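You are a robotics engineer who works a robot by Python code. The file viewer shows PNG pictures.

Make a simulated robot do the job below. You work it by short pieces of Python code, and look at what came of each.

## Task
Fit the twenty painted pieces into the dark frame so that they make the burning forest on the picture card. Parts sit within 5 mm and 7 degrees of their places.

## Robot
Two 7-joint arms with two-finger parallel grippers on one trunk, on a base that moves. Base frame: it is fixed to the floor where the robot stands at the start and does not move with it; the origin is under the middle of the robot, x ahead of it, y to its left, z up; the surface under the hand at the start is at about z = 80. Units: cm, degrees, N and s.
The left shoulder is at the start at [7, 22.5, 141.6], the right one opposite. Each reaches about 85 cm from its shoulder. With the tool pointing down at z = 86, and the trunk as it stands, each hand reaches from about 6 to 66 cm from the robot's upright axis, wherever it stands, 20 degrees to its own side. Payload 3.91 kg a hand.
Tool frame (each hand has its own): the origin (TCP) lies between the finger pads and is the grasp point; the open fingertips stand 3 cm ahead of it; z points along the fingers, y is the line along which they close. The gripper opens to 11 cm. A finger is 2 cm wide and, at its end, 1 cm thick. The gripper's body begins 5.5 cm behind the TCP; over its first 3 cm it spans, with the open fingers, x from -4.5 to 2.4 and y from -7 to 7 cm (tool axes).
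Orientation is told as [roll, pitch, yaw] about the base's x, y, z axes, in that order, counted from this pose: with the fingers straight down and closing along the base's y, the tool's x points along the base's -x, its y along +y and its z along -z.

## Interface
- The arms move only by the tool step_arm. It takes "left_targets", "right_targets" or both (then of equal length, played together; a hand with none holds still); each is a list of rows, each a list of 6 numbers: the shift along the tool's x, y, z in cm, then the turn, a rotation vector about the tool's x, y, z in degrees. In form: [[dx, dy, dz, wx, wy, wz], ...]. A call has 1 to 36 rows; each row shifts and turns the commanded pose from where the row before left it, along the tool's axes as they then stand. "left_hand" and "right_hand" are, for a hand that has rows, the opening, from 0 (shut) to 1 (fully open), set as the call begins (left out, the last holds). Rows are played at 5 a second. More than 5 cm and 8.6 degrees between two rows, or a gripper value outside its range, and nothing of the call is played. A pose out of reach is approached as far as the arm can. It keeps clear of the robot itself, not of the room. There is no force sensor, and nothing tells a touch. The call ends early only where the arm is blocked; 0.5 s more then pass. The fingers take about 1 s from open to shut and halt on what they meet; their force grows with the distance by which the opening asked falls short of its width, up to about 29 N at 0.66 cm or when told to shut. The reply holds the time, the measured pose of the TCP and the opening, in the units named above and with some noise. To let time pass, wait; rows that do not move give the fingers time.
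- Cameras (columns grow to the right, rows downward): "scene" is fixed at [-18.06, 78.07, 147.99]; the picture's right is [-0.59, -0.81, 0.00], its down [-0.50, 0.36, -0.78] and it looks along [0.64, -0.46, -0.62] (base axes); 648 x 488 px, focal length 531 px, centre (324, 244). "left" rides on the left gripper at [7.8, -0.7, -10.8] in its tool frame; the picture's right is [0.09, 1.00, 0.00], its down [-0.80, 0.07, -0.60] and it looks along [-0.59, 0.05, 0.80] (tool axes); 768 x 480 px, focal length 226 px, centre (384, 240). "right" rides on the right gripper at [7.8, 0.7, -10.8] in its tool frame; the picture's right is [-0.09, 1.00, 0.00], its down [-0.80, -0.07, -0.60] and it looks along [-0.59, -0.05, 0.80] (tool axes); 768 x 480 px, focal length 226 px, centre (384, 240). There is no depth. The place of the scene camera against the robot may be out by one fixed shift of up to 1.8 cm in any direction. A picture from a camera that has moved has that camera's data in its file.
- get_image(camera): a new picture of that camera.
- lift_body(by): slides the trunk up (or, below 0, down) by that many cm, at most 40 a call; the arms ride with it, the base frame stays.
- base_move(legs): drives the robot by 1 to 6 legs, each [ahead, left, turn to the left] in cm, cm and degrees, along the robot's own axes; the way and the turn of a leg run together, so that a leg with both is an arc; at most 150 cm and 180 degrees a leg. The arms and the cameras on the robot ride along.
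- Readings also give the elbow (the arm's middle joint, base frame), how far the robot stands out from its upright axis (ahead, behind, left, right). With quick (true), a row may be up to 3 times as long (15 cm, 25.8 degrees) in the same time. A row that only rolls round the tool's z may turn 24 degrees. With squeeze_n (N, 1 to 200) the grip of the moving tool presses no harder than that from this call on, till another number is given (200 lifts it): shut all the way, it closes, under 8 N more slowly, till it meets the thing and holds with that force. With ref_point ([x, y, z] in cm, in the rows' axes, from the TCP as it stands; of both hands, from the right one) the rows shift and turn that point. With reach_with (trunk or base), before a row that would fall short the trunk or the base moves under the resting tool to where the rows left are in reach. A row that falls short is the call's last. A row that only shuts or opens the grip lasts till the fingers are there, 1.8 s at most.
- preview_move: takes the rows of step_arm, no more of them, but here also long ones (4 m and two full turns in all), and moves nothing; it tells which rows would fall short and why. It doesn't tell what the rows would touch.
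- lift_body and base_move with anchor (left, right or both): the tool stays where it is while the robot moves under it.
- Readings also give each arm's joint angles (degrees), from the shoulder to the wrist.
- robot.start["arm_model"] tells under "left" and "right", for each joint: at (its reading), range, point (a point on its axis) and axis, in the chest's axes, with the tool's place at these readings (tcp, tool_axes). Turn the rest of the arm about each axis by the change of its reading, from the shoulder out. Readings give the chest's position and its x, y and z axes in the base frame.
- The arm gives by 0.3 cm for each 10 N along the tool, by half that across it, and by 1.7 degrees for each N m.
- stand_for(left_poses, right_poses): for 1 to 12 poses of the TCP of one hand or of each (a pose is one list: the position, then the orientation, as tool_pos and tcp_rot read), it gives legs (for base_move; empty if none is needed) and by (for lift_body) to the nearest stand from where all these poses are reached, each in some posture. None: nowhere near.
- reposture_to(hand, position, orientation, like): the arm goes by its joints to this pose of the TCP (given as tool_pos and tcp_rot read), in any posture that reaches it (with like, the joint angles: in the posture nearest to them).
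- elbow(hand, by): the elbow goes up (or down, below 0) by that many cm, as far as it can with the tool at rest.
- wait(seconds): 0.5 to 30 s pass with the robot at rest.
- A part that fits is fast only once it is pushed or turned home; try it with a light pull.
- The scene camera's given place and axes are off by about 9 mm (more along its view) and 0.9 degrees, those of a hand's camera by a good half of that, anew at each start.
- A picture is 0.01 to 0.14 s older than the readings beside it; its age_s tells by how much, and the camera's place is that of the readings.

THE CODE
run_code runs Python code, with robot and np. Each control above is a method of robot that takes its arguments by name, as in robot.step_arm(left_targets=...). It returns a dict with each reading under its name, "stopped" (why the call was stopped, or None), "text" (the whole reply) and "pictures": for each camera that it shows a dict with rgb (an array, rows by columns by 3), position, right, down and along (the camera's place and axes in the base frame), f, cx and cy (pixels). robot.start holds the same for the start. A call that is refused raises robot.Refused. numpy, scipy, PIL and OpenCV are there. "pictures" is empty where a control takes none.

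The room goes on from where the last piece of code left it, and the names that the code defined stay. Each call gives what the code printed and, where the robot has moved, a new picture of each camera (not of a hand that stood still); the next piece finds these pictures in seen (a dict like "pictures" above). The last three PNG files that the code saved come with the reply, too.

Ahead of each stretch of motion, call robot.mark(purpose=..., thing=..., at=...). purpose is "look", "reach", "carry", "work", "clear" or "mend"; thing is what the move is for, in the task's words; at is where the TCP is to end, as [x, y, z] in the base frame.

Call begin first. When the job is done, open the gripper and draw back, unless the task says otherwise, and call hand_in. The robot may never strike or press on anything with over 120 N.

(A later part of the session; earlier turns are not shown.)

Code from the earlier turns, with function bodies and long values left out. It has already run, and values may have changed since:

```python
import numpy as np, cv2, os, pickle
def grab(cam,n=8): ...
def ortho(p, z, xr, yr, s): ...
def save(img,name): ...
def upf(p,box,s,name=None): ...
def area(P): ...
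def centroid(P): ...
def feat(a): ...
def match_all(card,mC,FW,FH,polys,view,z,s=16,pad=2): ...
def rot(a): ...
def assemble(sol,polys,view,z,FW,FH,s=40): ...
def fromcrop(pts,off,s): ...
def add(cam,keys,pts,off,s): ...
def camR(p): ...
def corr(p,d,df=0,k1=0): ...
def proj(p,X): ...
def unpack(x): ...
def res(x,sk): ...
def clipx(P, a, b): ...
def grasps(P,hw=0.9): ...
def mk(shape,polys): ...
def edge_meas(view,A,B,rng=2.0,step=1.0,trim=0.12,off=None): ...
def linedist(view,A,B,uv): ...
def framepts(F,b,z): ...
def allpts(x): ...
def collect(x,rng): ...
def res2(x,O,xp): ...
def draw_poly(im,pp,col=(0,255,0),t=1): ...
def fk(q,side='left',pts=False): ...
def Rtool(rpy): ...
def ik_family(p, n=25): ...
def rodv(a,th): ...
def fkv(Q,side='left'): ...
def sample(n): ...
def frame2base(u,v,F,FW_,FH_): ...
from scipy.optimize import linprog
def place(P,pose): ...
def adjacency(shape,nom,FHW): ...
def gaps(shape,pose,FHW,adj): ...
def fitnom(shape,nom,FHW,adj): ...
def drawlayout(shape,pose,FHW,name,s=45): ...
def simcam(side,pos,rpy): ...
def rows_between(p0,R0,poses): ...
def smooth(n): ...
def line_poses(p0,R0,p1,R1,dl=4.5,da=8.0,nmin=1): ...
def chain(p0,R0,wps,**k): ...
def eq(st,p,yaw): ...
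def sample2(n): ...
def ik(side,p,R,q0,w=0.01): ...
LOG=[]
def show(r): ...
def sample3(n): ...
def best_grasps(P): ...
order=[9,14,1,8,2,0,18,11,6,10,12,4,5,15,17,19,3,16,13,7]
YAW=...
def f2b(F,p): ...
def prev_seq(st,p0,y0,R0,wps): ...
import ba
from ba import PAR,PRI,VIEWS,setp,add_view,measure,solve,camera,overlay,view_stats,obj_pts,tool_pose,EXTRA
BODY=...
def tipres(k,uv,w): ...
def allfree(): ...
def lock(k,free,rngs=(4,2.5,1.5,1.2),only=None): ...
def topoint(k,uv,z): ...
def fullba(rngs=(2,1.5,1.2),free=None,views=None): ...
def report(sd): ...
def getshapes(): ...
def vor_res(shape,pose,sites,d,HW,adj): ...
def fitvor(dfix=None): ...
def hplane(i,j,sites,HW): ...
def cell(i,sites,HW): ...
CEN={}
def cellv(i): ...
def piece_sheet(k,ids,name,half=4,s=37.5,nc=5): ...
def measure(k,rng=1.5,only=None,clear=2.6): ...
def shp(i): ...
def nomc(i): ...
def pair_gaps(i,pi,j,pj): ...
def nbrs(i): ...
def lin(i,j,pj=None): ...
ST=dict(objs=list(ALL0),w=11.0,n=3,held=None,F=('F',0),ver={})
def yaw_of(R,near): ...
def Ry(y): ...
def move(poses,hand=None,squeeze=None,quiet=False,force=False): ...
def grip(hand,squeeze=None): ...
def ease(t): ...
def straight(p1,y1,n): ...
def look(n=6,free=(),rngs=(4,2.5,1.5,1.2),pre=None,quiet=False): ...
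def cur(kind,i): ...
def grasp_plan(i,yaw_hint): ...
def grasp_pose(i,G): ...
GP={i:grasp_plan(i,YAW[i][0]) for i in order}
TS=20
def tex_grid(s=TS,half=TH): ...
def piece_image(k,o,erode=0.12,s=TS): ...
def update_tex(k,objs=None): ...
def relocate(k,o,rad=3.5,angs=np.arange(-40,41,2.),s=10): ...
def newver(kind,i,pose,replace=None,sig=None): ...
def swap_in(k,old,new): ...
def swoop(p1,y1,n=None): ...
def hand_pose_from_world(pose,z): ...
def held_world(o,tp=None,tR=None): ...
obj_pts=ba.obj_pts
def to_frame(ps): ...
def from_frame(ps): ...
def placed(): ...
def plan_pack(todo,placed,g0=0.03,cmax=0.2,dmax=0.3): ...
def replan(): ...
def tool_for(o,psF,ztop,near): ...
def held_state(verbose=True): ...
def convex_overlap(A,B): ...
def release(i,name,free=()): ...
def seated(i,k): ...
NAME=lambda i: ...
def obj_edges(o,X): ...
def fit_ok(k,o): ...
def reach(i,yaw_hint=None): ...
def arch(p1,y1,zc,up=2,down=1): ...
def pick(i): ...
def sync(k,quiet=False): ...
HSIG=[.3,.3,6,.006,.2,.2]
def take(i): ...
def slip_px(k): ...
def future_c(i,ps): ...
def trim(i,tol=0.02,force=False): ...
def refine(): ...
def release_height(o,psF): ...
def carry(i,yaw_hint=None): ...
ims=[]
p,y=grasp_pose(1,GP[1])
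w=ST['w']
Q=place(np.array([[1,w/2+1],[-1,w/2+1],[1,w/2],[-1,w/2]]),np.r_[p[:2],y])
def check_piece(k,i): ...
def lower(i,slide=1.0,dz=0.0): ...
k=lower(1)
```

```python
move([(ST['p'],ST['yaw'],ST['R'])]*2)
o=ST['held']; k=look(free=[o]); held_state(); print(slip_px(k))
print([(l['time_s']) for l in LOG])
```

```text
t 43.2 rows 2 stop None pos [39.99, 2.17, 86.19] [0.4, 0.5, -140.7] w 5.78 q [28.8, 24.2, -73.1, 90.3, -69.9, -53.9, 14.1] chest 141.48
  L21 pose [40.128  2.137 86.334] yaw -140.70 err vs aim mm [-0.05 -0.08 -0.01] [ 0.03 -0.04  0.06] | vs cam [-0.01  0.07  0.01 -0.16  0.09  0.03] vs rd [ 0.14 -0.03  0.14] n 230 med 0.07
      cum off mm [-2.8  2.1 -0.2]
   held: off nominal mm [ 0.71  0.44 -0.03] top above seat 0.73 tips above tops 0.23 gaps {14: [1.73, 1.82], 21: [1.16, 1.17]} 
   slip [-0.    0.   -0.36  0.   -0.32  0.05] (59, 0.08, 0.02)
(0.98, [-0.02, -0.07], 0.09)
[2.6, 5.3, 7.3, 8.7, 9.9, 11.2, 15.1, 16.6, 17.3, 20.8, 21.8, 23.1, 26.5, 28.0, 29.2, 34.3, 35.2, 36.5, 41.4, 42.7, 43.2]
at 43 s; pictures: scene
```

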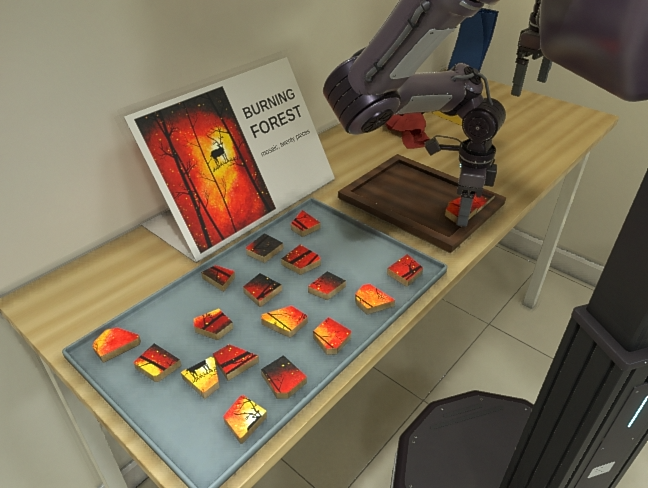

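```python
prevq=None
for k,v in VIEWS.items():
    if not k.startswith('L') or 'rd' not in v: continue
    rd=v['rd']; q=np.array(rd['left_joint angles']); t,R=fk(q); A=np.array(rd['chest axes']).T
    pf=np.array(rd['chest position'])+A@t; Rf=A@R; tp,tR=tool_pose(k)
    tilt=lambda R:np.degrees([R[1,2],-R[0,2]]).round(2)
    print(k,'vis-rd',((tp-rd['left_tool_pos'])*10).round(1),'vis-cam',((tp-v['tp'])*10).round(1),'vis-fk',((tp-pf)*10).round(1),'tilt vis',tilt(tR),'rd',tilt(Rtool(rd['left_tcp_rot'])),'fk',tilt(Rf),'dq',None if prevq is None else (q-prevq).round(1),rd['chest position'])
    prevq=q
```

```text
L2 vis-rd [0.7 0.3 0.9] vis-cam [-0.2  0.3 -0.3] vis-fk [ 4.4  1.9 -1.7] tilt vis [0.02 0.01] rd [0.03 0.22] fk [ 0.2  -0.07] dq None [0.41, 0.17, 141.5]
L3 vis-rd [2.2 0.9 0.7] vis-cam [ 0.7 -0.4 -0.5] vis-fk [ 6.6  1.2 -1.6] tilt vis [0.21 0.28] rd [0.09 0.3 ] fk [ 0.04 -0.03] dq [0.  0.  0.  0.1 0.  0.1 0.1] [9.72, 6.95, 141.47]
L4 vis-rd [ 1.3 -0.2  0.2] vis-cam [-0.4  0.5  0.1] vis-fk [ 4.8  2.4 -0.2] tilt vis [-0.08  0.03] rd [-0.01  0.1 ] fk [-0.06 -0.13] dq [ -5.   -6.3  -4.4 -15.4  15.9  -2.3 -14.2] [9.68, 6.83, 141.39]
L5 vis-rd [ 1.2 -0.   0.7] vis-cam [-0.3  1.6  0.3] vis-fk [ 4.8  2.2 -0.6] tilt vis [0.13 0.37] rd [-0.15  0.28] fk [-0.15  0.09] dq [-1.1 -4.8 -0.7 -3.3  2.3 -2.8  4.4] [9.68, 6.81, 141.39]
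L6 vis-rd [1.2 0.1 0.5] vis-cam [-0.3 -0.2 -1. ] vis-fk [ 4.   1.7 -0.7] tilt vis [-0.09 -0.26] rd [-0.44 -0.32] fk [-0.35 -0.56] dq [-0.9 -0.2  0.6  1.   0.6 -1.1  3.7] [9.66, 6.81, 141.39]
L7 vis-rd [-0.3 -0.7 -0. ] vis-cam [-1.1  0.4  0.4] vis-fk [ 4.9  1.4 -1.4] tilt vis [-0.06 -0.1 ] rd [-0.19 -0.05] fk [-0.15 -0.28] dq [ 15.4 -45.7  -9.2 -20.5 -18.5 -21.8  25.7] [9.62, 6.71, 141.5]
L8 vis-rd [1.1 0.2 1.1] vis-cam [-0.4  0.2 -0.7] vis-fk [ 4.4  1.1 -1.2] tilt vis [-0.03 -0.07] rd [-0.1  -0.02] fk [-0.03 -0.26] dq [ 0.  -0.6 -2.3 -3.3  5.9  1.3 -4.4] [9.61, 6.73, 141.51]
L9 vis-rd [1.  0.2 1.2] vis-cam [-0.2  0.5  0.2] vis-fk [ 4.7  1.  -0.9] tilt vis [0.05 0.09] rd [-0.02  0.1 ] fk [-0.01 -0.08] dq [ 0.  -0.1  0.1 -0.2 -0.1  0.1  0. ] [9.61, 6.71, 141.51]
L10 vis-rd [2.  0.2 0.9] vis-cam [-0.2  0.9  0.7] vis-fk [ 4.7  0.7 -1. ] tilt vis [ 0.15 -0.09] rd [-0.01 -0.1 ] fk [ 0.16 -0.37] dq [-19.9  58.2   2.1  38.4  23.3  19.4 -35.9] [9.62, 6.93, 141.55]
L11 vis-rd [1.8 0.2 0.3] vis-cam [-0.7  0.2  0.4] vis-fk [ 4.7  1.4 -1.2] tilt vis [-0.28  0.29] rd [-0.38  0.24] fk [-0.37  0.04] dq [ 0.  -1.1 -0.4 -2.3  1.2  1.2 -2.2] [9.61, 6.93, 141.55]
L12 vis-rd [ 2.4  0.1 -0. ] vis-cam [-0.6  0.6  0.7] vis-fk [ 5.1  1.5 -1.3] tilt vis [0.23 0.03] rd [0.11 0.09] fk [ 0.16 -0.19] dq [ 0.  -0.5 -0.1 -0.2 -0.1 -0.9  0.1] [9.59, 6.92, 141.56]
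L13 vis-rd [0.2 0.9 1. ] vis-cam [-0.9  0.5  0.2] vis-fk [4.7 0.4 0.2] tilt vis [-0.3  -0.09] rd [-0.3  -0.09] fk [-0.25 -0.32] dq [ 21.2 -47.6  -5.  -22.4 -32.  -16.5  34.2] [9.7, 6.77, 141.44]
L14 vis-rd [ 0.5 -0.1  0.4] vis-cam [2.  1.  0.9] vis-fk [ 4.3  1.1 -0.1] tilt vis [ 0.42 -0.03] rd [ 0.4  -0.12] fk [ 0.38 -0.3 ] dq [-0.2 -1.4 -2.1 -4.6  5.7  0.4 -4.7] [9.72, 6.78, 141.44]
L15 vis-rd [1.4 0.2 1.8] vis-cam [-0.9 -0.2 -0.5] vis-fk [ 3.6 -0.1  0.1] tilt vis [0.51 0.03] rd [ 0.4  -0.02] fk [ 0.6  -0.23] dq [ 0.  -0.1  0.  -0.3 -0.1  0.   0. ] [9.69, 6.78, 141.44]
L16 vis-rd [ 0.8 -0.5  1. ] vis-cam [-1.5 -0.1  0. ] vis-fk [ 4.3  0.  -1.6] tilt vis [-0.34  0.19] rd [-0.34  0.24] fk [-0.33 -0.01] dq [-27.1  64.3  11.7 -16.9  34.6  66.6 -16.1] [9.67, 7.08, 141.48]
L17 vis-rd [1.3 0.3 0.8] vis-cam [ 0.  -0.2  0.7] vis-fk [ 4.3  0.1 -1.3] tilt vis [-0.02 -0.02] rd [-0.08 -0.06] fk [-0.04 -0.23] dq [ 1.4 -3.3 -0.2 -3.7 -0.5 -0.8 -1.9] [9.68, 7.1, 141.48]
L18 vis-rd [ 0.8 -0.3  1.8] vis-cam [ 0.3  0.7 -0.5] vis-fk [ 4.2  1.  -1.2] tilt vis [0.15 0.08] rd [0.01 0.14] fk [ 0.05 -0.13] dq [ 0.3 -0.1  0.  -0.2 -0.4 -0.1 -0.3] [9.66, 7.07, 141.48]
L19 vis-rd [ 2.3 -0.5  0.2] vis-cam [ 1.7 -0.1 -0.7] vis-fk [ 5.7  2.3 -0.7] tilt vis [-0.27 -0.09] rd [-0.22 -0.05] fk [-0.27 -0.34] dq [ 22.9 -51.2 -12.2  35.1 -36.8 -65.8 -23.9] [9.62, 6.58, 141.57]
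L20 vis-rd [ 1.4 -0.2  1.4] vis-cam [-0.1  0.7  0.1] vis-fk [ 5.8  1.2 -0.2] tilt vis [-0.14 -0.64] rd [ 0.01 -0.64] fk [ 0.02 -0.79] dq [-0.3 -0.9 -1.5 -2.3  3.6 -0.6 -2.7] [9.59, 6.85, 141.49]
L21 vis-rd [ 1.4 -0.3  1.4] vis-cam [-0.1  0.7  0.1] vis-fk [ 5.3  0.9 -0.1] tilt vis [-0.11 -0.67] rd [ 0.01 -0.64] fk [ 0.06 -0.88] dq [ 0.   0.   0.   0.   0.  -0.1  0.1] [9.61, 6.86, 141.48]
at 43 s; pictures: none, as the robot has not moved
```

```python
def trim(i,tol=0.02,force=False):
    o=ST['held']; ps,z,g=held_state(False); P=replan()[i]
    a,b=future_c(i,ps),future_c(i,P['fin']); dzz=z-ST['zr']
    print('   room for later pieces: now min %.2f sum %.1f, packed min %.2f sum %.1f; height error %.2f'%(a[0]*10,a[1]*10,b[0]*10,b[1]*10,dzz))
    if force or (a[0]<b[0]-tol and a[0]<0.13) or a[1]<b[1]-0.1 or dzz>0.2:
        p,y=tool_for(o,P['fin'],max(ST['zr'],z-0.3) if dzz>0.07 else z,ST['yaw']); move([(p,y),(p,y)])
        o2=newver('h',i,PAR[o],o,sig=HSIG); ST['held']=o2; k=look(free=[o2]); held_state(); ST['slip']=slip_px(k); print('   slip px',ST['slip']); return True
    return False
trim(1,force=True)
k=release(1,NAME(1)); save(overlay(k,(230,60,560,290),4),'a.png')
```

```text
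room for later pieces: now min 1.24 sum 29.8, packed min 1.40 sum 31.0; height error 0.10
  t 43.7 rows 2 stop None pos [39.9, 2.07, 86.33] [-0.3, -0.1, -140.4] w 5.71 q [29.0, 23.5, -72.5, 89.3, -71.2, -53.2, 14.7] chest 141.51
  L22 pose [40.175  2.046 86.37 ] yaw -140.44 err vs aim mm [0.57 1.37 1.21] [0.08 0.14 0.23] | vs cam [ 0.03  0.14  0.   -0.17 -0.06 -0.12] vs rd [ 0.28 -0.02  0.04] n 210 med 0.06
      cum off mm [-2.3  3.5  1. ]
   held: off nominal mm [ 0.66 -0.35  0.25] top above seat 0.76 tips above tops 0.26 gaps {14: [1.15, 0.96], 21: [1.28, 0.97]} 
   slip [-0.    0.   -0.34  0.   -0.41  0.03] (57, 0.06, 0.02)
   slip px (0.98, [-0.03, -0.07], 0.08)
  t 45.0 rows 1 stop None pos [39.99, 1.89, 86.25] [0.1, -0.3, -140.6] w 6.72 q [29.0, 23.5, -72.7, 89.3, -70.6, -53.0, 14.2] chest 141.51
  L23 pose [40.121  1.806 86.348] yaw -140.79 err vs aim mm [-0.54 -2.41 -0.21] [-0.35  0.01 -0.35] | vs cam [-0.01  0.14 -0.06 -0.19  0.06 -0.05] vs rd [ 0.13 -0.08  0.1 ] n 235 med 0.12
      cum off mm [-2.8  1.1  0.8]
   SEATED 1 off nominal mm [ 0.58  0.81 -0.59] gaps {14: [1.9, 2.54], 21: [0.7, 1.34]} dz,tilt [-0.1  -0.14 -0.17] +- [0.02 0.2  0.27] (67, 0.23, 0.09)
at 45 s; pictures: scene, left, a.png
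```

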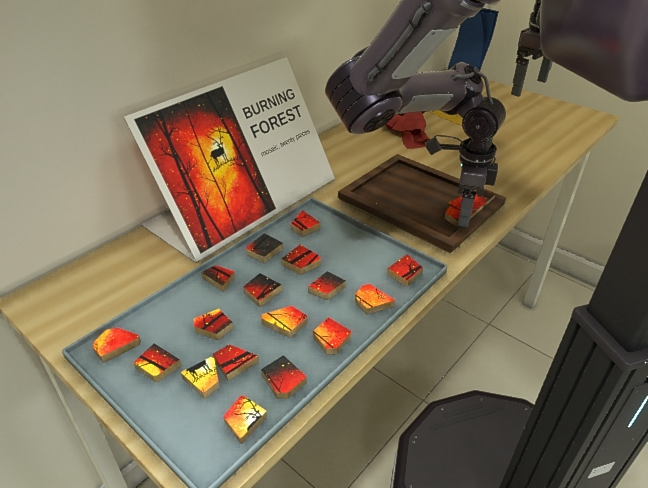

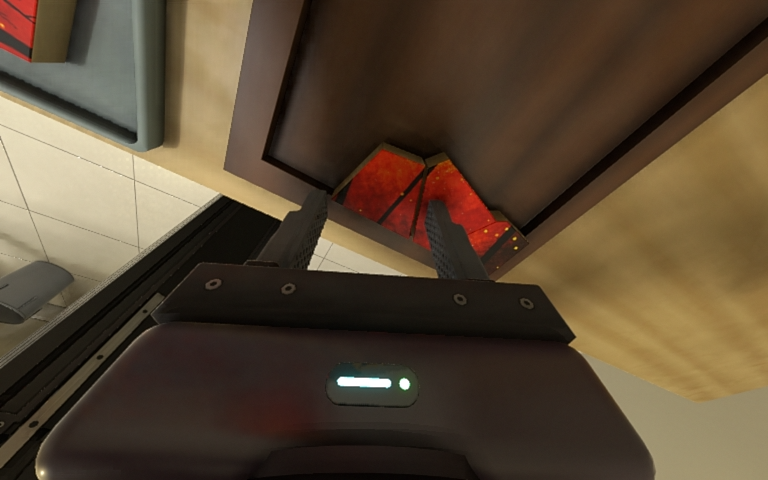

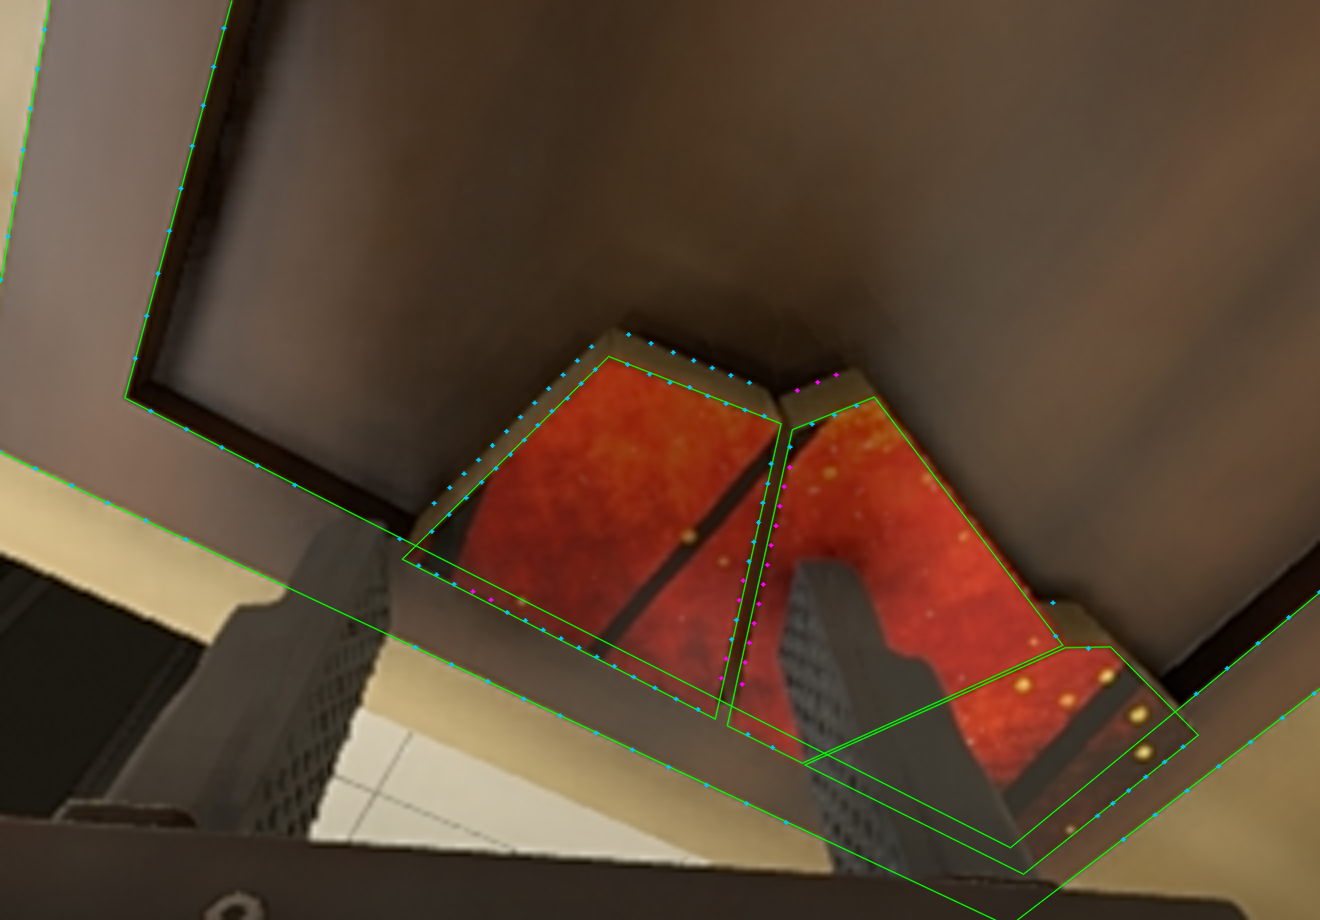

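```python
def unfreeze(k,ids):
    new=[]
    for j in ids:
        o=cur('f',j); o2=newver('f',j,PAR[o],o,sig=[.1,.1,1.5]); swap_in(k,o,o2); new.append(o2)
    return new
k=ST['k']; old={j:PAR[cur('f',j)].copy() for j in(9,14)}
new=unfreeze(k,[9,14]); lock(k,[('v',k),cur('f',1)]+new,(2,1.5,1.2)); sync(k)
for j in(9,14): print(j,(PAR[cur('f',j)]-old[j]).round(3))
for j in(9,14,1): seated(j,k)
P=replan(); print([(i,round(v['c']*10,2)) for i,v in P.items()])
upf(VIEWS['L22'],(310,120,540,290),4); save(np.hstack([upf(VIEWS[q],(320,125,530,285),4)*1.5 for q in('L22','L23')]),'a.png')
print([LOG[j]['chest position'] for j in(-4,-3,-2,-1)])
print(robot.start['text'][-600:]); print(LOG[-1]['text'])
```

```text
L23 pose [40.136  1.791 86.357] yaw -140.72 err vs aim mm [-0.4  -2.55 -0.12] [-0.3  -0.01 -0.28] | vs cam [ 0.01  0.12 -0.05 -0.14  0.05  0.03] vs rd [ 0.15 -0.1   0.11] n 245 med 0.07
      cum off mm [-2.7  0.9  0.9]
9 [-0.005 -0.018  0.336]
14 [ 0.074 -0.07   0.288]
   SEATED 9 off nominal mm [-0.12 -0.27  0.29] gaps {21: [0.46, 0.16], 14: [0.43, 0.48], 22: [0.61, 0.37]} dz,tilt [-0.01 -0.24  0.21] +- [0.43 3.99 4.01] (8, 0.03, 0.0)
   SEATED 14 off nominal mm [ 0.64 -1.43  0.32] gaps {1: [3.43, 2.61], 9: [0.48, 0.43], 21: [1.18, 1.09]} dz,tilt [ 0.07 -1.29 -0.78] +- [0.05 0.71 0.73] (33, 0.11, 0.0)
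   SEATED 1 off nominal mm [ 0.69  0.65 -0.47] gaps {14: [2.6, 3.41], 21: [0.88, 1.38]} dz,tilt [-0.09 -0.14 -0.1 ] +- [0.02 0.2  0.28] (66, 0.18, 0.06)
[(8, np.float64(2.0)), (2, np.float64(2.0)), (0, np.float64(2.0)), (18, np.float64(2.0)), (11, np.float64(1.22)), (6, np.float64(2.0)), (10, np.float64(2.0)), (12, np.float64(2.0)), (4, np.float64(1.22)), (5, np.float64(2.0)), (15, np.float64(2.0)), (17, np.float64(2.0)), (19, np.float64(1.22)), (3, np.float64(1.22)), (16, np.float64(1.36)), (13, np.float64(2.0)), (7, np.float64(1.45))]
[[9.59, 6.85, 141.49], [9.61, 6.86, 141.48], [9.67, 6.94, 141.51], [9.57, 6.81, 141.51]]
110.69]
left_tcp_rot: [-0.1, 0.1, 0.0]
left_gripper_width: 11.01
left_joint angles: [-19.6, 108.0, -3.1, 104.6, -63.0, 10.6, 109.8]
left_elbow: [12.29, 50.93, 149.35]
right_tool_pos: [44.37, 1.39, 107.13]
right_tcp_rot: [-0.1, 0.1, 0.0]
right_gripper_width: 11.01
right_joint angles: [13.8, -8.4, -31.9, 98.1, 0.8, -114.1, 32.1]
right_elbow: [15.66, -17.23, 113.54]
trunk travel left (down, up): [-91.1, 2.9]
robot x, y, heading: [-0.2, 0.18, -0.1]
stands out: [49.5, 26.5, 58.3, 28.4]
chest position: [0.37, 0.34, 141.59]
chest axes: [[1.0, 0.0, -0.0031], [0.0, 1.0, -0.0024], [0.0031, 0.0024, 1.0]]
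time_s: 45.0
left_tool_pos: [39.99, 1.89, 86.25]
left_tcp_rot: [0.1, -0.3, -140.6]
left_gripper_width: 6.72
left_joint angles: [29.0, 23.5, -72.7, 89.3, -70.6, -53.0, 14.2]
left_elbow: [39.5, 31.36, 117.14]
right_tool_pos: [52.33, -29.02, 102.94]
right_tcp_rot: [0.0, 0.1, 9.1]
right_gripper_width: 11.01
right_joint angles: [19.2, 8.0, -17.4, 89.1, 40.9, -109.9, -51.8]
right_elbow: [18.7, -23.28, 114.19]
left joints allow a turn about the tool's z of: [230.0, -320.0]
trunk travel left (down, up): [-91.0, 3.0]
robot x, y, heading: [9.56, 7.03, -17.8]
stands out: [57.1, 26.5, 40.1, 32.4]
chest position: [9.57, 6.81, 141.51]
chest axes: [[0.9514, -0.3079, -0.0025], [0.3079, 0.9514, -0.0004], [0.0025, -0.0004, 1.0]]
at 45 s; pictures: a.png
```

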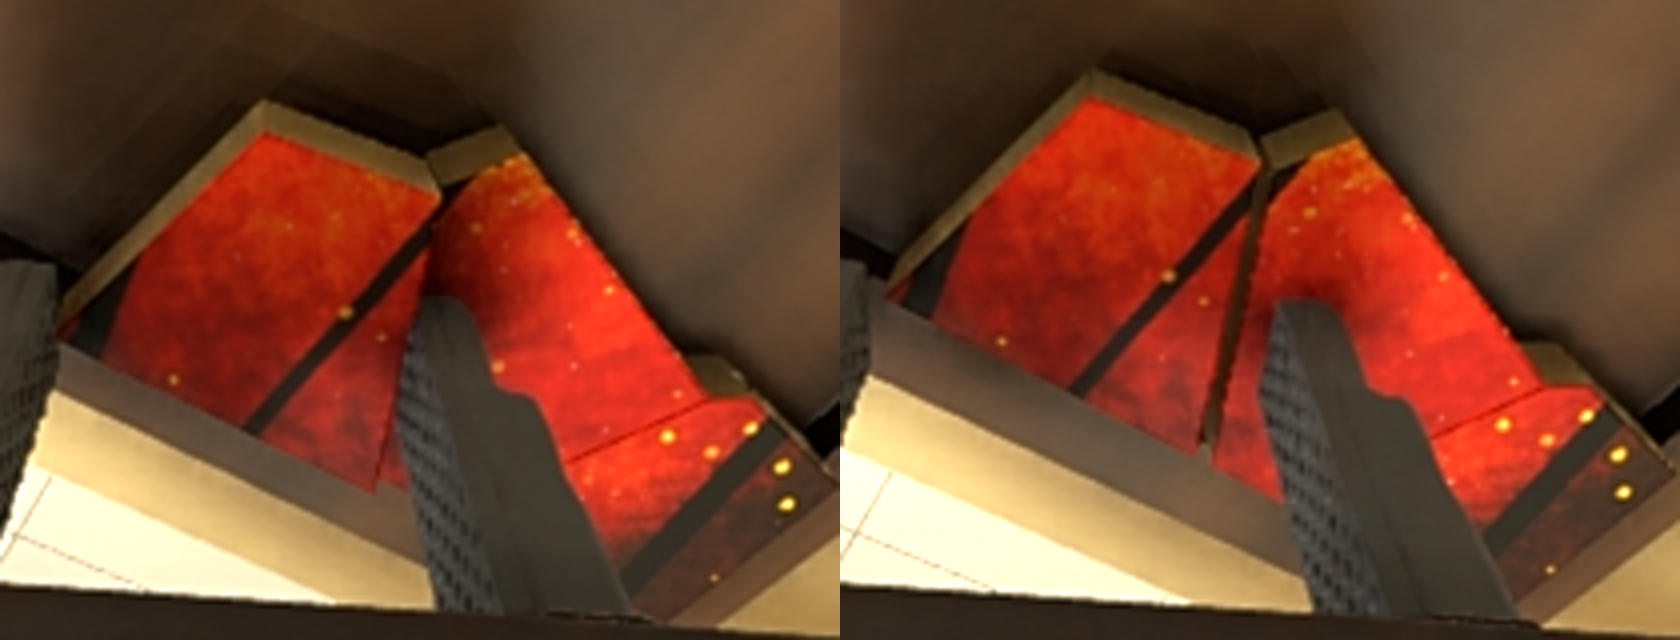

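```python
def make_target(g0=0.06,gw=0.04,dmax=0.25):
    N=20*6+2; A=[];b=[]; cost=np.zeros(N); cost[-2:]=-10
    def row(d,rhs):
        r=np.zeros(N)
        for k,v in d: r[k]+=v
        A.append(r); b.append(rhs)
    for i in range(20):
        o=6*i; cost[o+3:o+6]=[.01,.01,.2]
        for m in range(3):
            for s in(1,-1): row([(o+m,s),(o+3+m,-1)],0)
        for a in range(0,360,30): row([(o,np.cos(np.radians(a))),(o+1,np.sin(np.radians(a)))],dmax)
        for j in nbrs(i):
            g,Ji,Jj=lin(i,j)
            for e in range(2):
                d=[(o+m,-Ji[e,m]) for m in range(3)]+([(6*j+m,-Jj[e,m]) for m in range(3)] if j<20 else [])
                if j==20: row(d+[(N-2,1)],g[e])
                elif j==23: row(d+[(N-1,1)],g[e])
                else: row(d,g[e]-(g0 if j<20 else gw))
    R=linprog(cost,np.array(A),b,bounds=[(None,None)]*(N-2)+[(None,.2),(None,.2)])
    return {i:np.r_[CEN[i],0]+R.x[6*i:6*i+3] for i in range(20)},R.x[-2:]
TARGET,Wg=make_target(); print(Wg)
for i in order: print(i,((TARGET[i]-np.r_[CEN[i],0])*[10,10,1]).round(2))
from scipy.optimize import minimize
def entry(i,fin,cn=0.3,cw=0.25):
    """nearest pose to fin with clearance cn to the placed neighbours and cw to the walls it is packed against"""
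    pl_=placed(); cons=[]
    for j in nbrs(i):
        if j in pl_ or j in(21,22):
            cons.append(dict(type='ineq',fun=lambda d,j=j:pair_gaps(i,fin+np.r_[d,0],j,pl_.get(j))-(cn if j<20 else cw)))
    R=minimize(lambda d:d@d,np.array([.2,.2]),constraints=cons,method='SLSQP'); ins=fin+np.r_[R.x,0]
    wall=min([pair_gaps(i,ins,j,None).min() for j in nbrs(i) if j>=20]+[9])
    return ins,wall
def arch(p1,y1,zc,up=2,down=1,B=(.12,.45,.8,.96,1.)):
    p0,y0=ST['p'],ST['yaw']; p1=np.array(p1,float); L=np.linalg.norm(p1[:2]-p0[:2]); A=abs(y1-y0)
    m=max(L/4.3,A/8.2); n=max(3,int(np.ceil(m+2)))
    def prof(n): return np.minimum(ease(np.minimum(1,np.arange(1,n+1)/4.)),ease(np.minimum(1,np.arange(n,0,-1)/5.5)))
    while prof(n).max()/prof(n).sum()*m>1: n+=1
    vel=prof(n); h=np.r_[np.zeros(up),np.cumsum(vel)/vel.sum(),np.ones(down)]; N=len(h); out=[]
    for k in range(N):
        a=ease(min(1,(k+1)/(up+2.))); j=k-(N-len(B)); b=B[j] if j>=0 else 0
        z=(p0[2]+(zc-p0[2])*a)*(1-b)+p1[2]*b
        out.append((np.r_[p0[:2]+(p1[:2]-p0[:2])*h[k],z],y0+(y1-y0)*h[k]))
    return out
def carry(i,yaw_hint=None):
    o=ST['held']; yh=YAW[i][1] if yaw_hint is None else yaw_hint; ins,_=entry(i,TARGET[i])
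    p,y=tool_for(o,ins,PAR['zfr'][0]+PAR['T'][0]+0.35,yh); pf,_=tool_for(o,TARGET[i],PAR['zfr'][0]+0.5,yh)
    robot.mark(purpose='carry',thing=NAME(i),at=[float(v) for v in pf])
    move(arch(p,y,89.2,up=2,down=3,B=(.08,.28,.55,.8,.95,1.)))
    k=look(free=[o]); held_state(); ST['slip']=slip_px(k); print('   slip px',ST['slip'],'chest',LOG[-1]['chest position']); return k
def reach(i,yaw_hint=None):
    GP[i]=grasp_plan(i,YAW[i][0] if yaw_hint is None else yaw_hint); p,y=grasp_pose(i,GP[i])
    robot.mark(purpose='reach',thing=NAME(i),at=[float(v) for v in p])
    move(arch(p+[0,0,1.6],y,88.3,up=1,down=1),hand=GP[i]['w']+1.5)
    k=look(); moved=check_piece(k,i); update_tex(k); return k,moved
def fetch(i,yp=None,yq=None):
    k,moved=reach(i,yp); a=overlay(k,(230,60,560,290),2.3)
    if moved: save(a,'a.png'); return
    k=pick(i); save(np.hstack([a,overlay(k,(230,60,560,290),2.3)]),'a.png')
    k=carry(i,yq); save(overlay(k,(100,0,700,300),2.5),'b.png')
DEPTH=0.45
fetch(8)
```

```text
[0.2 0.2]
9 [-0.05 -0.12  0.  ]
14 [ 0.  -0.4  0. ]
1 [ 0.   -0.83  0.  ]
8 [-0.06 -1.27  0.  ]
2 [-0.04  0.    0.  ]
0 [-0.35 -0.57  0.  ]
18 [-0.28 -0.75  0.  ]
11 [ 0.   -1.26  0.  ]
6 [-0.53  0.    0.  ]
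10 [-0.54 -0.2   0.  ]
12 [-0.81 -0.78  0.  ]
4 [-0.54 -1.24  0.  ]
5 [-1.04  0.    0.  ]
15 [-1.04 -0.34  0.  ]
17 [-1.26 -0.79  0.  ]
19 [-1.02 -1.24  0.  ]
3 [-1.53 -0.13  0.  ]
16 [-1.54 -0.35  0.  ]
13 [-1.57 -0.72  0.  ]
7 [-1.53 -1.23  0.  ]
  t 48.6 rows 15 stop None pos [49.07, 37.08, 86.1] [-0.6, -0.4, -165.0] w 7.03 q [21.3, 75.5, -71.1, 96.6, -42.7, -18.9, -46.9] chest 141.56
  L24 pose [49.295 37.018 86.154] yaw -165.01 err vs aim mm [ 1.21 -1.33 -1.51] [ 0.54  0.49 -0.08] | vs cam [ 0.21 -0.07 -0.06 -0.08  0.05 -0.03] vs rd [ 0.23 -0.06  0.05] n 686 med 0.27
      cum off mm [-1.5 -0.4 -0.6]
   piece 8 match 0.85 [0. 0. 0.] (68, 0.12, 0.07) 
  t 49.6 rows 3 stop None pos [48.95, 37.22, 84.56] [0.0, 0.1, -165.1] w 7.03 q [20.2, 73.9, -71.8, 94.3, -39.8, -18.5, -48.6] chest 141.56
  L25 pose [49.236 37.056 84.718] yaw -165.00 err vs aim mm [ 0.61 -1.01  0.12] [ 0.02 -0.15  0.1 ] | vs cam [ 0.15  0.07 -0.02 -0.04 -0.01 -0.08] vs rd [ 0.29 -0.16  0.16] n 675 med 0.19
      cum off mm [-0.9 -1.4 -0.3]
   trim mm [-0.61  1.01 -0.12] -0.1
  t 50.9 rows 1 stop None pos [48.9, 37.19, 84.58] [0.2, -0.2, -165.0] w 5.5 q [20.3, 73.9, -71.7, 94.2, -40.1, -18.2, -48.6] chest 141.56
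  L26 pose [49.187 37.019 84.727] yaw -165.00 err vs aim mm [-0.49 -0.37  0.09] [-0.14  0.28  0.  ] | vs cam [ 0.07 -0.02  0.02 -0.04  0.01 -0.09] vs rd [ 0.29 -0.17  0.15] n 666 med 0.20
      cum off mm [-1.4 -1.8 -0.2]
   gripped: w 5.50 (plan 5.57) depth 0.43 shift [-0.   -0.13 -0.58] (56, 0.12, 0.02)
  t 55.1 rows 20 stop None pos [40.34, 7.54, 87.66] [0.3, -0.2, -78.4] w 5.5 q [21.6, 33.5, -64.7, 99.5, -71.8, -55.0, 72.6] chest 141.55
  L27 pose [40.361  7.509 87.744] yaw -78.39 err vs aim mm [-1.55  1.55  0.83] [-0.13 -0.33 -0.23] | vs cam [ 0.08  0.08 -0.02 -0.11 -0.06  0.  ] vs rd [ 0.02 -0.03  0.08] n 195 med 0.14
      cum off mm [-2.9 -0.2  0.6]
   held: off nominal mm [ 0.95  4.19 -0.17] top above seat 2.08 tips above tops 1.65 gaps {1: [4.66, 4.39], 21: [1.42, 1.56], 20: [-3.51, -3.36]} 
   slip [ 0.01  0.    0.06  0.    0.14 -0.05] (39, 0.1, 0.05)
   slip px (0.98, [0.01, 0.05], 0.09) chest [9.72, 6.75, 141.55]
at 55 s; pictures: scene, left, a.png, b.png
```

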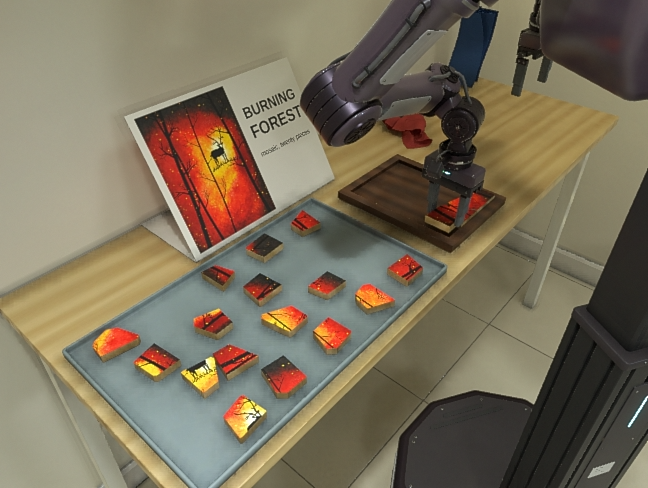

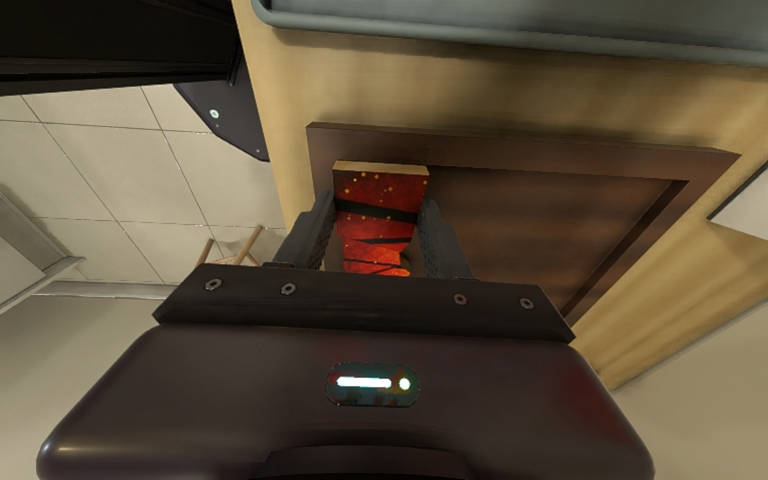

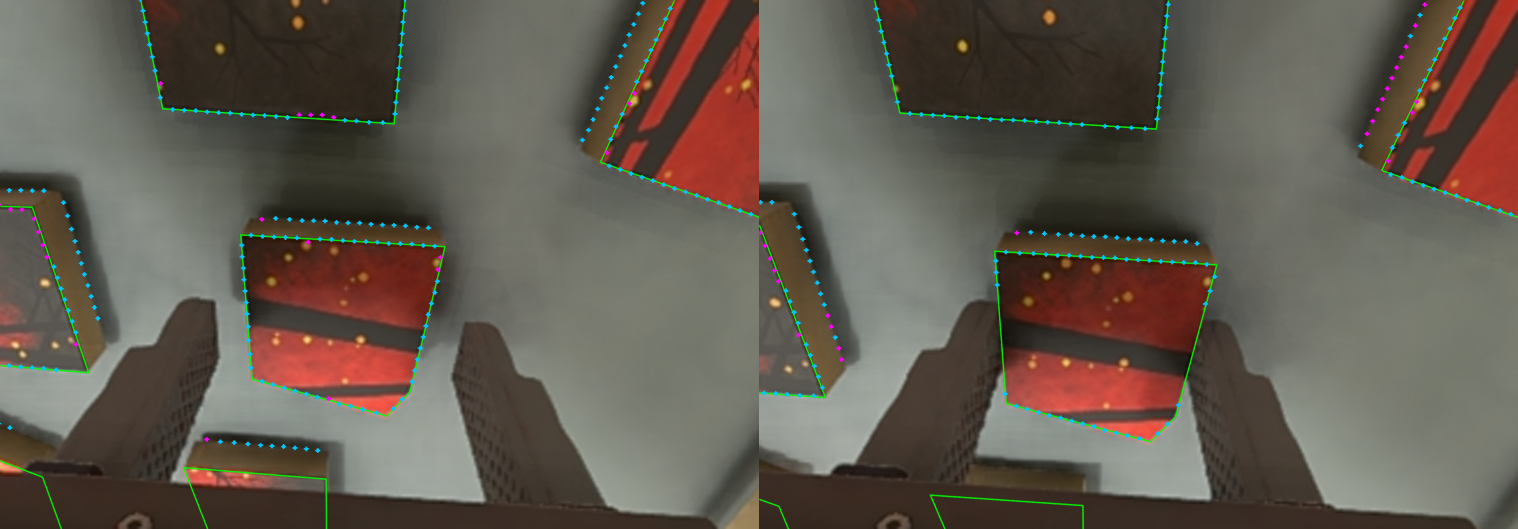

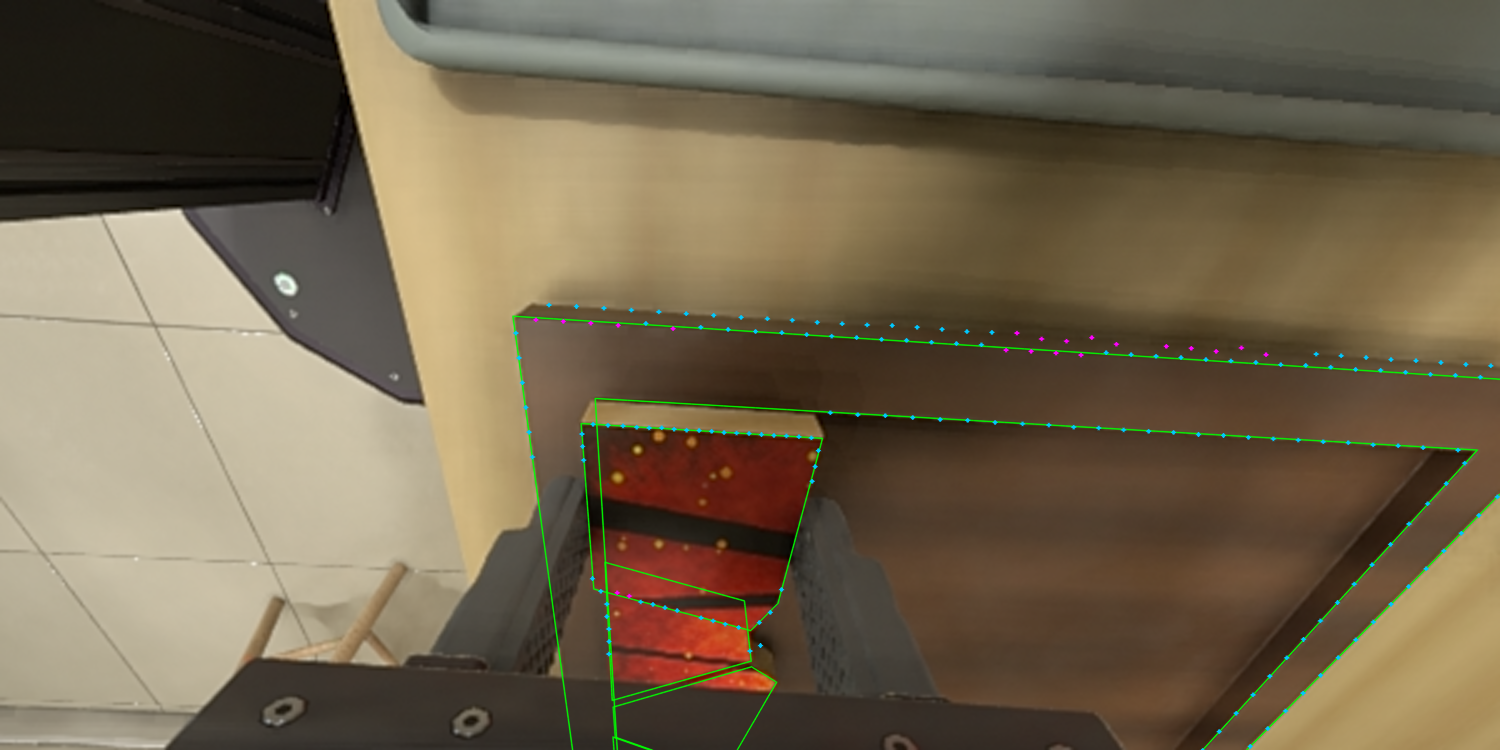

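```python
def remeasure_held(i):
    o=ST['held']; o2=newver('h',i,PAR[o],o,sig=HSIG); ST['held']=o2
    k=ST['k']
    new=[]
    def pre(k): new.extend(unfreeze(k,list(ST.get('loose',[]))))
    ST['n']+=1; k='L%d'%ST['n']; v=grab('left',6); v['occ']=BODY['left']; v['rd']=LOG[-1]
    add_view(k,v,ST['objs'],ST['w'],sig=(.15,.15,.12,.25,.25,.3)); pre(k)
    lock(k,[('v',k),o2]+new); ST['k']=k; sync(k); held_state(); ST['slip']=slip_px(k); print('   slip px',ST['slip'],'chest',LOG[-1]['chest position']); return k
def push_prediction(i,ps):
    """move the model poses of neighbours that piece i at pose ps must have pushed"""
    pl_=placed(); moved=[]
    for j in nbrs(i):
        if j in pl_:
            g=pair_gaps(i,ps,j,pl_[j]).min()
            if g<0.03: moved.append(j)
    return moved
def inside(i,fin,c=0.18):
    cons=[dict(type='ineq',fun=lambda d,j=j:pair_gaps(i,fin+np.r_[d,0],j,None)-c) for j in nbrs(i) if j>=20]
    return fin+np.r_[minimize(lambda d:d@d,np.zeros(2),constraints=cons,method='SLSQP').x,0]
def descend_slide(o,a,b,z1,first=0.12):
    c,_=held_world(o); z0=c[2]
    pa,ya=tool_for(o,a,z0-first,ST['yaw']); pb,_=tool_for(o,a,z1,ST['yaw']); pc,yc=tool_for(o,b,z1,ST['yaw'])
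    pre=[((ST['p']+pa)/2,(ST['yaw']+ya)/2)] if np.linalg.norm((pa-ST['p'])[:2])>0.15 else []
    path=pre+[(pa,ya),(pa+(pb-pa)*.3,ya),(pa+(pb-pa)*.7,ya),(pa+(pb-pa)*.95,ya)]
    ts=(.15,.5,.85,1,1) if np.linalg.norm(pc-pb)>0.05 else (1,1)
    return path+[(pb+(pc-pb)*t,ya+(yc-ya)*t) for t in ts]
def rim_level(): return PAR['zrim'][0]+1.6     # top height at which the piece's bottom is level with the rim
def lower(i,fin=None):
    o=ST['held']; fin=TARGET[i] if fin is None else fin; ins,wall=entry(i,fin)
    zr=max(release_height(o,fin),release_height(o,ins)); ST['zr']=zr; ST['two']=wall<0.2
    b,z1=(inside(i,fin),max(zr,rim_level()+0.28)) if ST['two'] else (fin,zr)
    print('   plan: entry',((ins-fin)*10).round(1),'wall %.1f'%(wall*10),'two-stage' if ST['two'] else '','drop %.2f'%(zr-PAR['zfr'][0]),'rim level %.2f'%(rim_level()-PAR['zfr'][0]))
    ST['loose']=push_prediction(i,b)
    move(descend_slide(o,ins,b,z1)); return remeasure_held(i)
def lower2(i,fin=None):
    o=ST['held']; fin=TARGET[i] if fin is None else fin; a=inside(i,fin); ST['loose']=push_prediction(i,fin)
    move(descend_slide(o,a,fin,ST['zr'],first=0.03)); return remeasure_held(i)
fullba((1.2,)); sync(ST['k']); refine(); TARGET,Wg=make_target(); held_state()
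k=lower(8); save(overlay(k,(230,60,560,290),4),'a.png')
```

```text
L27 pose [40.356  7.497 87.743] yaw -78.38 err vs aim mm [-1.59  1.44  0.83] [-0.13 -0.33 -0.22] | vs cam [ 0.08  0.07 -0.02 -0.11 -0.06  0.01] vs rd [ 0.02 -0.04  0.08] n 195 med 0.13
      cum off mm [-3.  -0.4  0.6]
   model T [1.647] ztray [82.155] zrim [82.235] zfr [83.081] Fdim [26.015 19.531  1.972  0.8  ] tile [26.014 19.505] he [ 0.44  0.09  0.46 -0.32  0.16 -0.27 -0.   -0.11 -0.75]
   held: off nominal mm [ 0.87  4.07 -0.17] top above seat 2.09 tips above tops 1.66 gaps {1: [4.56, 4.3], 21: [1.36, 1.5], 20: [-3.46, -3.32]} 
   slip [ 0.02 -0.    0.05  0.    0.09 -0.04] (39, 0.09, 0.05)
   plan: entry [2.  3.8 0. ] wall -1.8 two-stage drop 0.16 rim level 0.75
  t 58.1 rows 10 stop None pos [40.28, 6.97, 86.74] [-0.1, 0.2, -78.4] w 5.5 q [22.9, 32.3, -66.6, 96.8, -70.0, -54.0, 71.5] chest 141.52
  L28 pose [40.42   6.943 86.594] yaw -78.37 err vs aim mm [-1.14 -0.29 -0.91] [ 0.25 -0.1  -0.16] | vs cam [-0.01 -0.01 -0.08 -0.04 -0.28 -0.03] vs rd [ 0.14 -0.03 -0.15] n 233 med 0.13
      cum off mm [-4.1 -0.7 -0.3]
   held: off nominal mm [ 0.15 -1.22 -0.13] top above seat 0.95 tips above tops 0.51 gaps {1: [-1.38, 0.08], 21: [0.65, 0.77], 20: [1.84, 1.94]} 
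   slip [ 0.01 -0.    0.08  0.    0.19  0.01] (54, 0.08, 0.06)
   slip px (0.98, [0.01, 0.03], 0.06) chest [9.62, 6.69, 141.52]
at 58 s; pictures: scene, left, a.png
```

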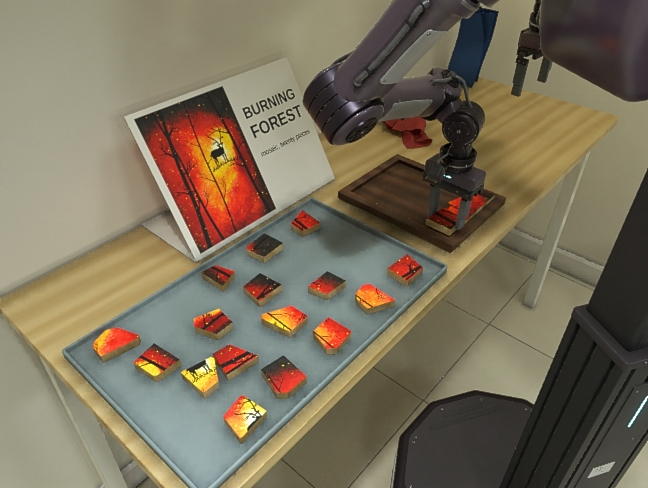

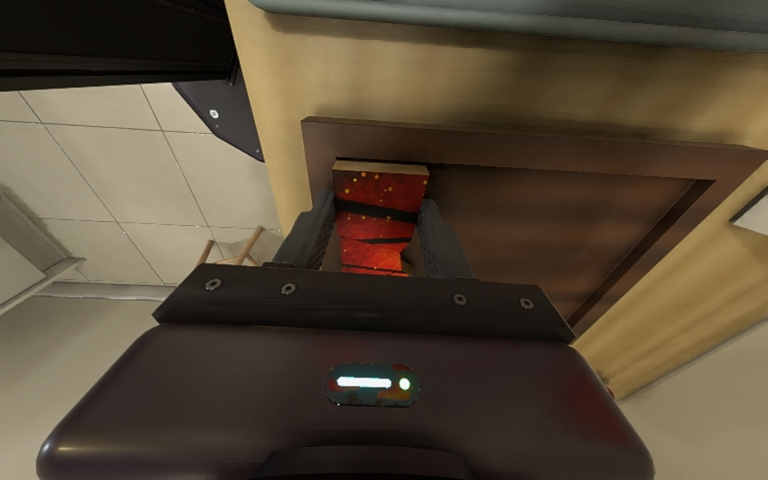

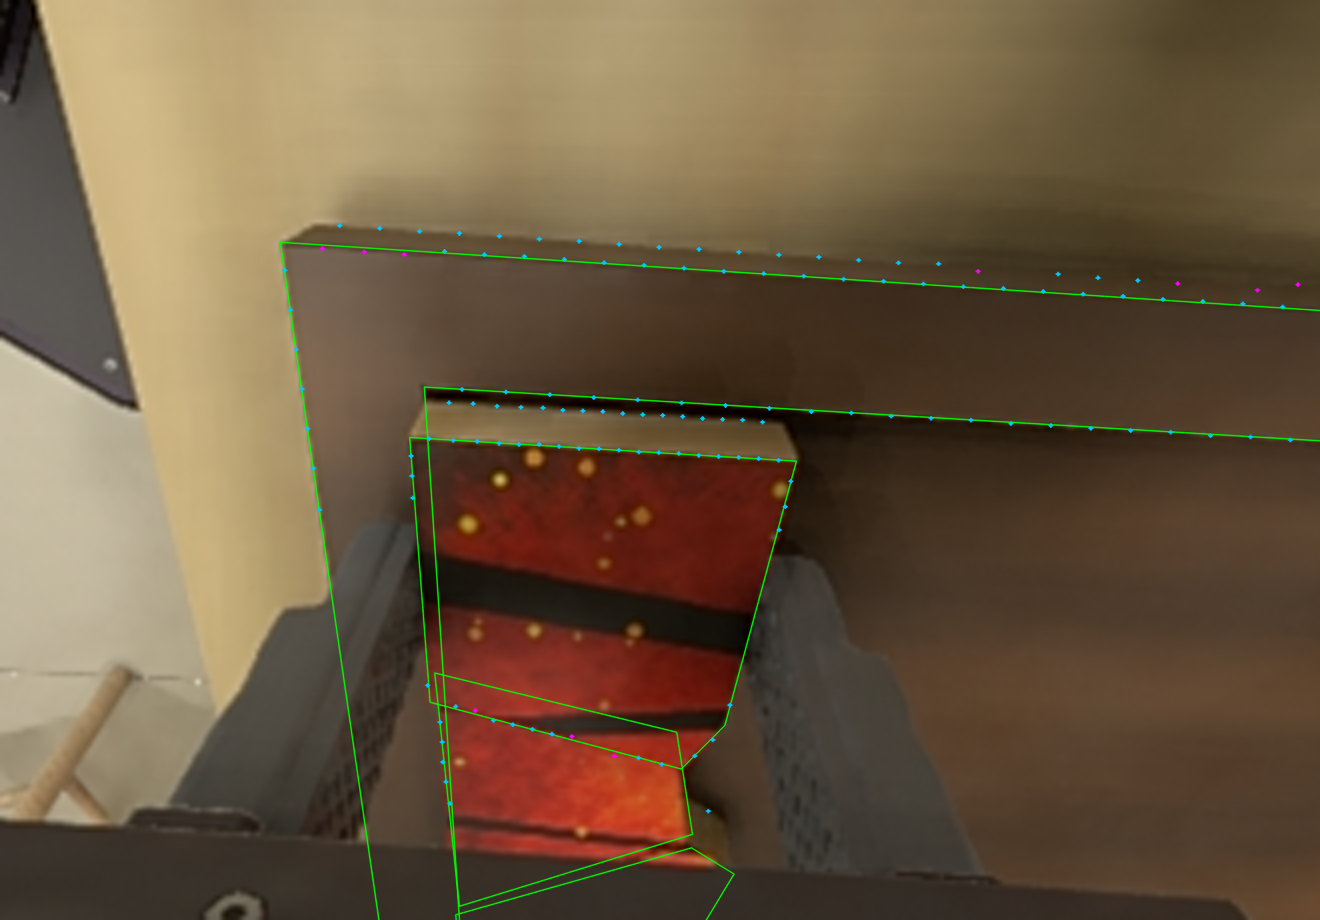

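```python
REF={}
def set_refs():
    for k,v in VIEWS.items():
        if not k.startswith('L') or v.get('refdone'): continue
        v['refdone']=True
        for o in v['objs']:
            if o[0]!='t' or o not in v['meas']: continue
            X=obj_pts(o); c=camera(k)
            if np.linalg.norm(X.mean(0)-c['position'])>24 or not fit_ok(k,o): continue
            im,vis,ins,q=piece_image(k,o)
            if ins.any() and vis.sum()>0.97*ins.sum():
                d=X.mean(0)-c['position']; q*=(d@c['along'])/np.linalg.norm(d)
                if q>REF.get(o[1],(0,0,0))[2]: REF[o[1]]=(k,o,q)
def hp(im,m):
    g=np.log(np.maximum(im,0)+20).astype(np.float32); mf=m.astype(np.float32)[...,None]
    f=lambda s:cv2.GaussianBlur(g*mf,(0,0),s)/np.maximum(cv2.GaussianBlur(mf,(0,0),s)[...,None],1e-3)
    return f(1.3)-f(5)
def tex_fit(k,o,search=0.5):
    if o[1] not in REF: return None
    kr,orf,_=REF[o[1]]; T_,mt,_,_=piece_image(kr,orf,0.2); Th=hp(T_,mt); keep=PAR[o].copy(); out=None
    g_=tex_grid()
    for it in range(6):
        I,mi,ins,q=piece_image(k,o,0.25); m=cv2.erode((mt&mi).astype(np.uint8),np.ones((3,3),np.uint8))>0
        if m.sum()<1500 or q<4: out=None; break
        Ih=hp(I,mi)
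        if it==0:
            r=int(search*TS); A=(Ih*mi[...,None]).astype(np.float32); B=(Th*mt[...,None]).astype(np.float32)
            cc=cv2.matchTemplate(cv2.copyMakeBorder(A,r,r,r,r,cv2.BORDER_CONSTANT),B,cv2.TM_CCORR); j=np.unravel_index(cc.argmax(),cc.shape)
            d=np.array([-(j[0]-r)/TS,-(j[1]-r)/TS,0.])
        else:
            a=(Ih[m]*Th[m]).sum()/(Th[m]**2).sum(); gx=-np.gradient(Th,axis=0)*TS*a; gy=-np.gradient(Th,axis=1)*TS*a
            gt=(-g_[...,1:2]*gx+g_[...,0:1]*gy)*np.pi/180
            J=np.stack([gx[m].ravel(),gy[m].ravel(),gt[m].ravel()],1); e=(a*Th[m]-Ih[m]).ravel()
            w=1/(1+(e/(3*np.median(abs(e))+1e-4))**2); Hs=J.T@(J*w[:,None]); d=np.linalg.solve(Hs,J.T@(e*w))
            ncc=(Ih[m]*Th[m]).sum()/np.sqrt((Th[m]**2).sum()*(Ih[m]**2).sum()); sd=np.sqrt(np.diag(np.linalg.inv(Hs))*np.mean(e*e*w)*60)
            out=(None,ncc,sd,m.sum()/max(1,mt.sum()))
        PAR[o][:2]+=rot(PAR[o][2])@d[:2]; PAR[o][2]+=d[2]
    ps=PAR[o].copy(); PAR[o][:]=keep
    return None if out is None else (ps,)+out[1:]
def track(k,verbose=True):
    """re-measure the placed pieces by their paint"""
    set_refs(); ch=False; msg=[]
    for o in [q for q in VIEWS[k]['objs'] if q[0]=='f']:
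        r=tex_fit(k,o)
        if r is None: continue
        ps,ncc,sd,fr=r; d=ps-PAR[o]
        if ncc<0.6 or sd[:2].max()>0.03: continue
        big=np.hypot(*d[:2])>0.035+2*sd[:2].max() or abs(d[2])>0.5+2*sd[2]
        msg.append('%d:%s%s'%(o[1],(d*[10,10,1]).round(1),'*' if big else ''))
        if big:
            o2=newver('f',o[1],ps,o,sig=np.maximum(sd,[.01,.01,.15])); swap_in(k,o,o2); ch=True
    if ch: lock(k,[('v',k)]+[o for o in VIEWS[k]['objs'] if o[0]=='h'],(1.2,)); sync(k,True)
    if verbose: print('   paint check',' '.join(msg))
set_refs(); print({i:(r[0],round(r[2],1)) for i,r in REF.items()})
for kk in('L9','L15','L20','L23','L27','L28'):
    for o in VIEWS[kk]['objs']:
        if o[0]=='f':
            r=tex_fit(kk,o)
            if r: print(kk,o,((r[0]-PAR[o])*[10,10,1]).round(2),round(r[1],2),r[2].round(3),round(r[3],2))
```

```text
{4: ('L4', np.float64(10.1)), 14: ('L12', np.float64(13.7)), 9: ('L6', np.float64(13.4)), 19: ('L6', np.float64(5.6)), 18: ('L12', np.float64(8.4)), 6: ('L17', np.float64(10.9)), 1: ('L17', np.float64(14.1)), 7: ('L25', np.float64(8.0)), 8: ('L25', np.float64(13.7))}
L9 ('f', 9, 1) [ 0.02 -0.   -0.01] 0.96 [0.002 0.002 0.066] 0.9
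L15 ('f', 9, 1) [ 0.13 -0.12  0.26] 0.92 [0.004 0.004 0.136] 0.55
L15 ('f', 14, 1) [-0.1   0.01 -0.22] 0.86 [0.004 0.004 0.127] 0.9
L20 ('f', 9, 1) [0.04 0.04 0.12] 0.97 [0.003 0.003 0.097] 0.46
L20 ('f', 14, 1) [-0.13 -0.03 -0.04] 0.69 [0.011 0.013 0.37 ] 0.35
L23 ('f', 1, 1) [0.1  0.03 0.28] 0.96 [0.004 0.002 0.08 ] 0.9
L23 ('f', 9, 2) [ 0.14 -0.01 -0.04] 0.97 [0.003 0.004 0.109] 0.32
L23 ('f', 14, 2) [-0.39  0.19 -0.36] 0.76 [0.009 0.01  0.281] 0.36
L27 ('f', 1, 1) [ 0.12 -0.03  0.19] 0.84 [0.008 0.004 0.182] 0.57
L28 ('f', 1, 2) [-0.25 -0.98 -2.76] 0.7 [0.011 0.007 0.341] 0.53
at 58 s; pictures: none, as the robot has not moved
```

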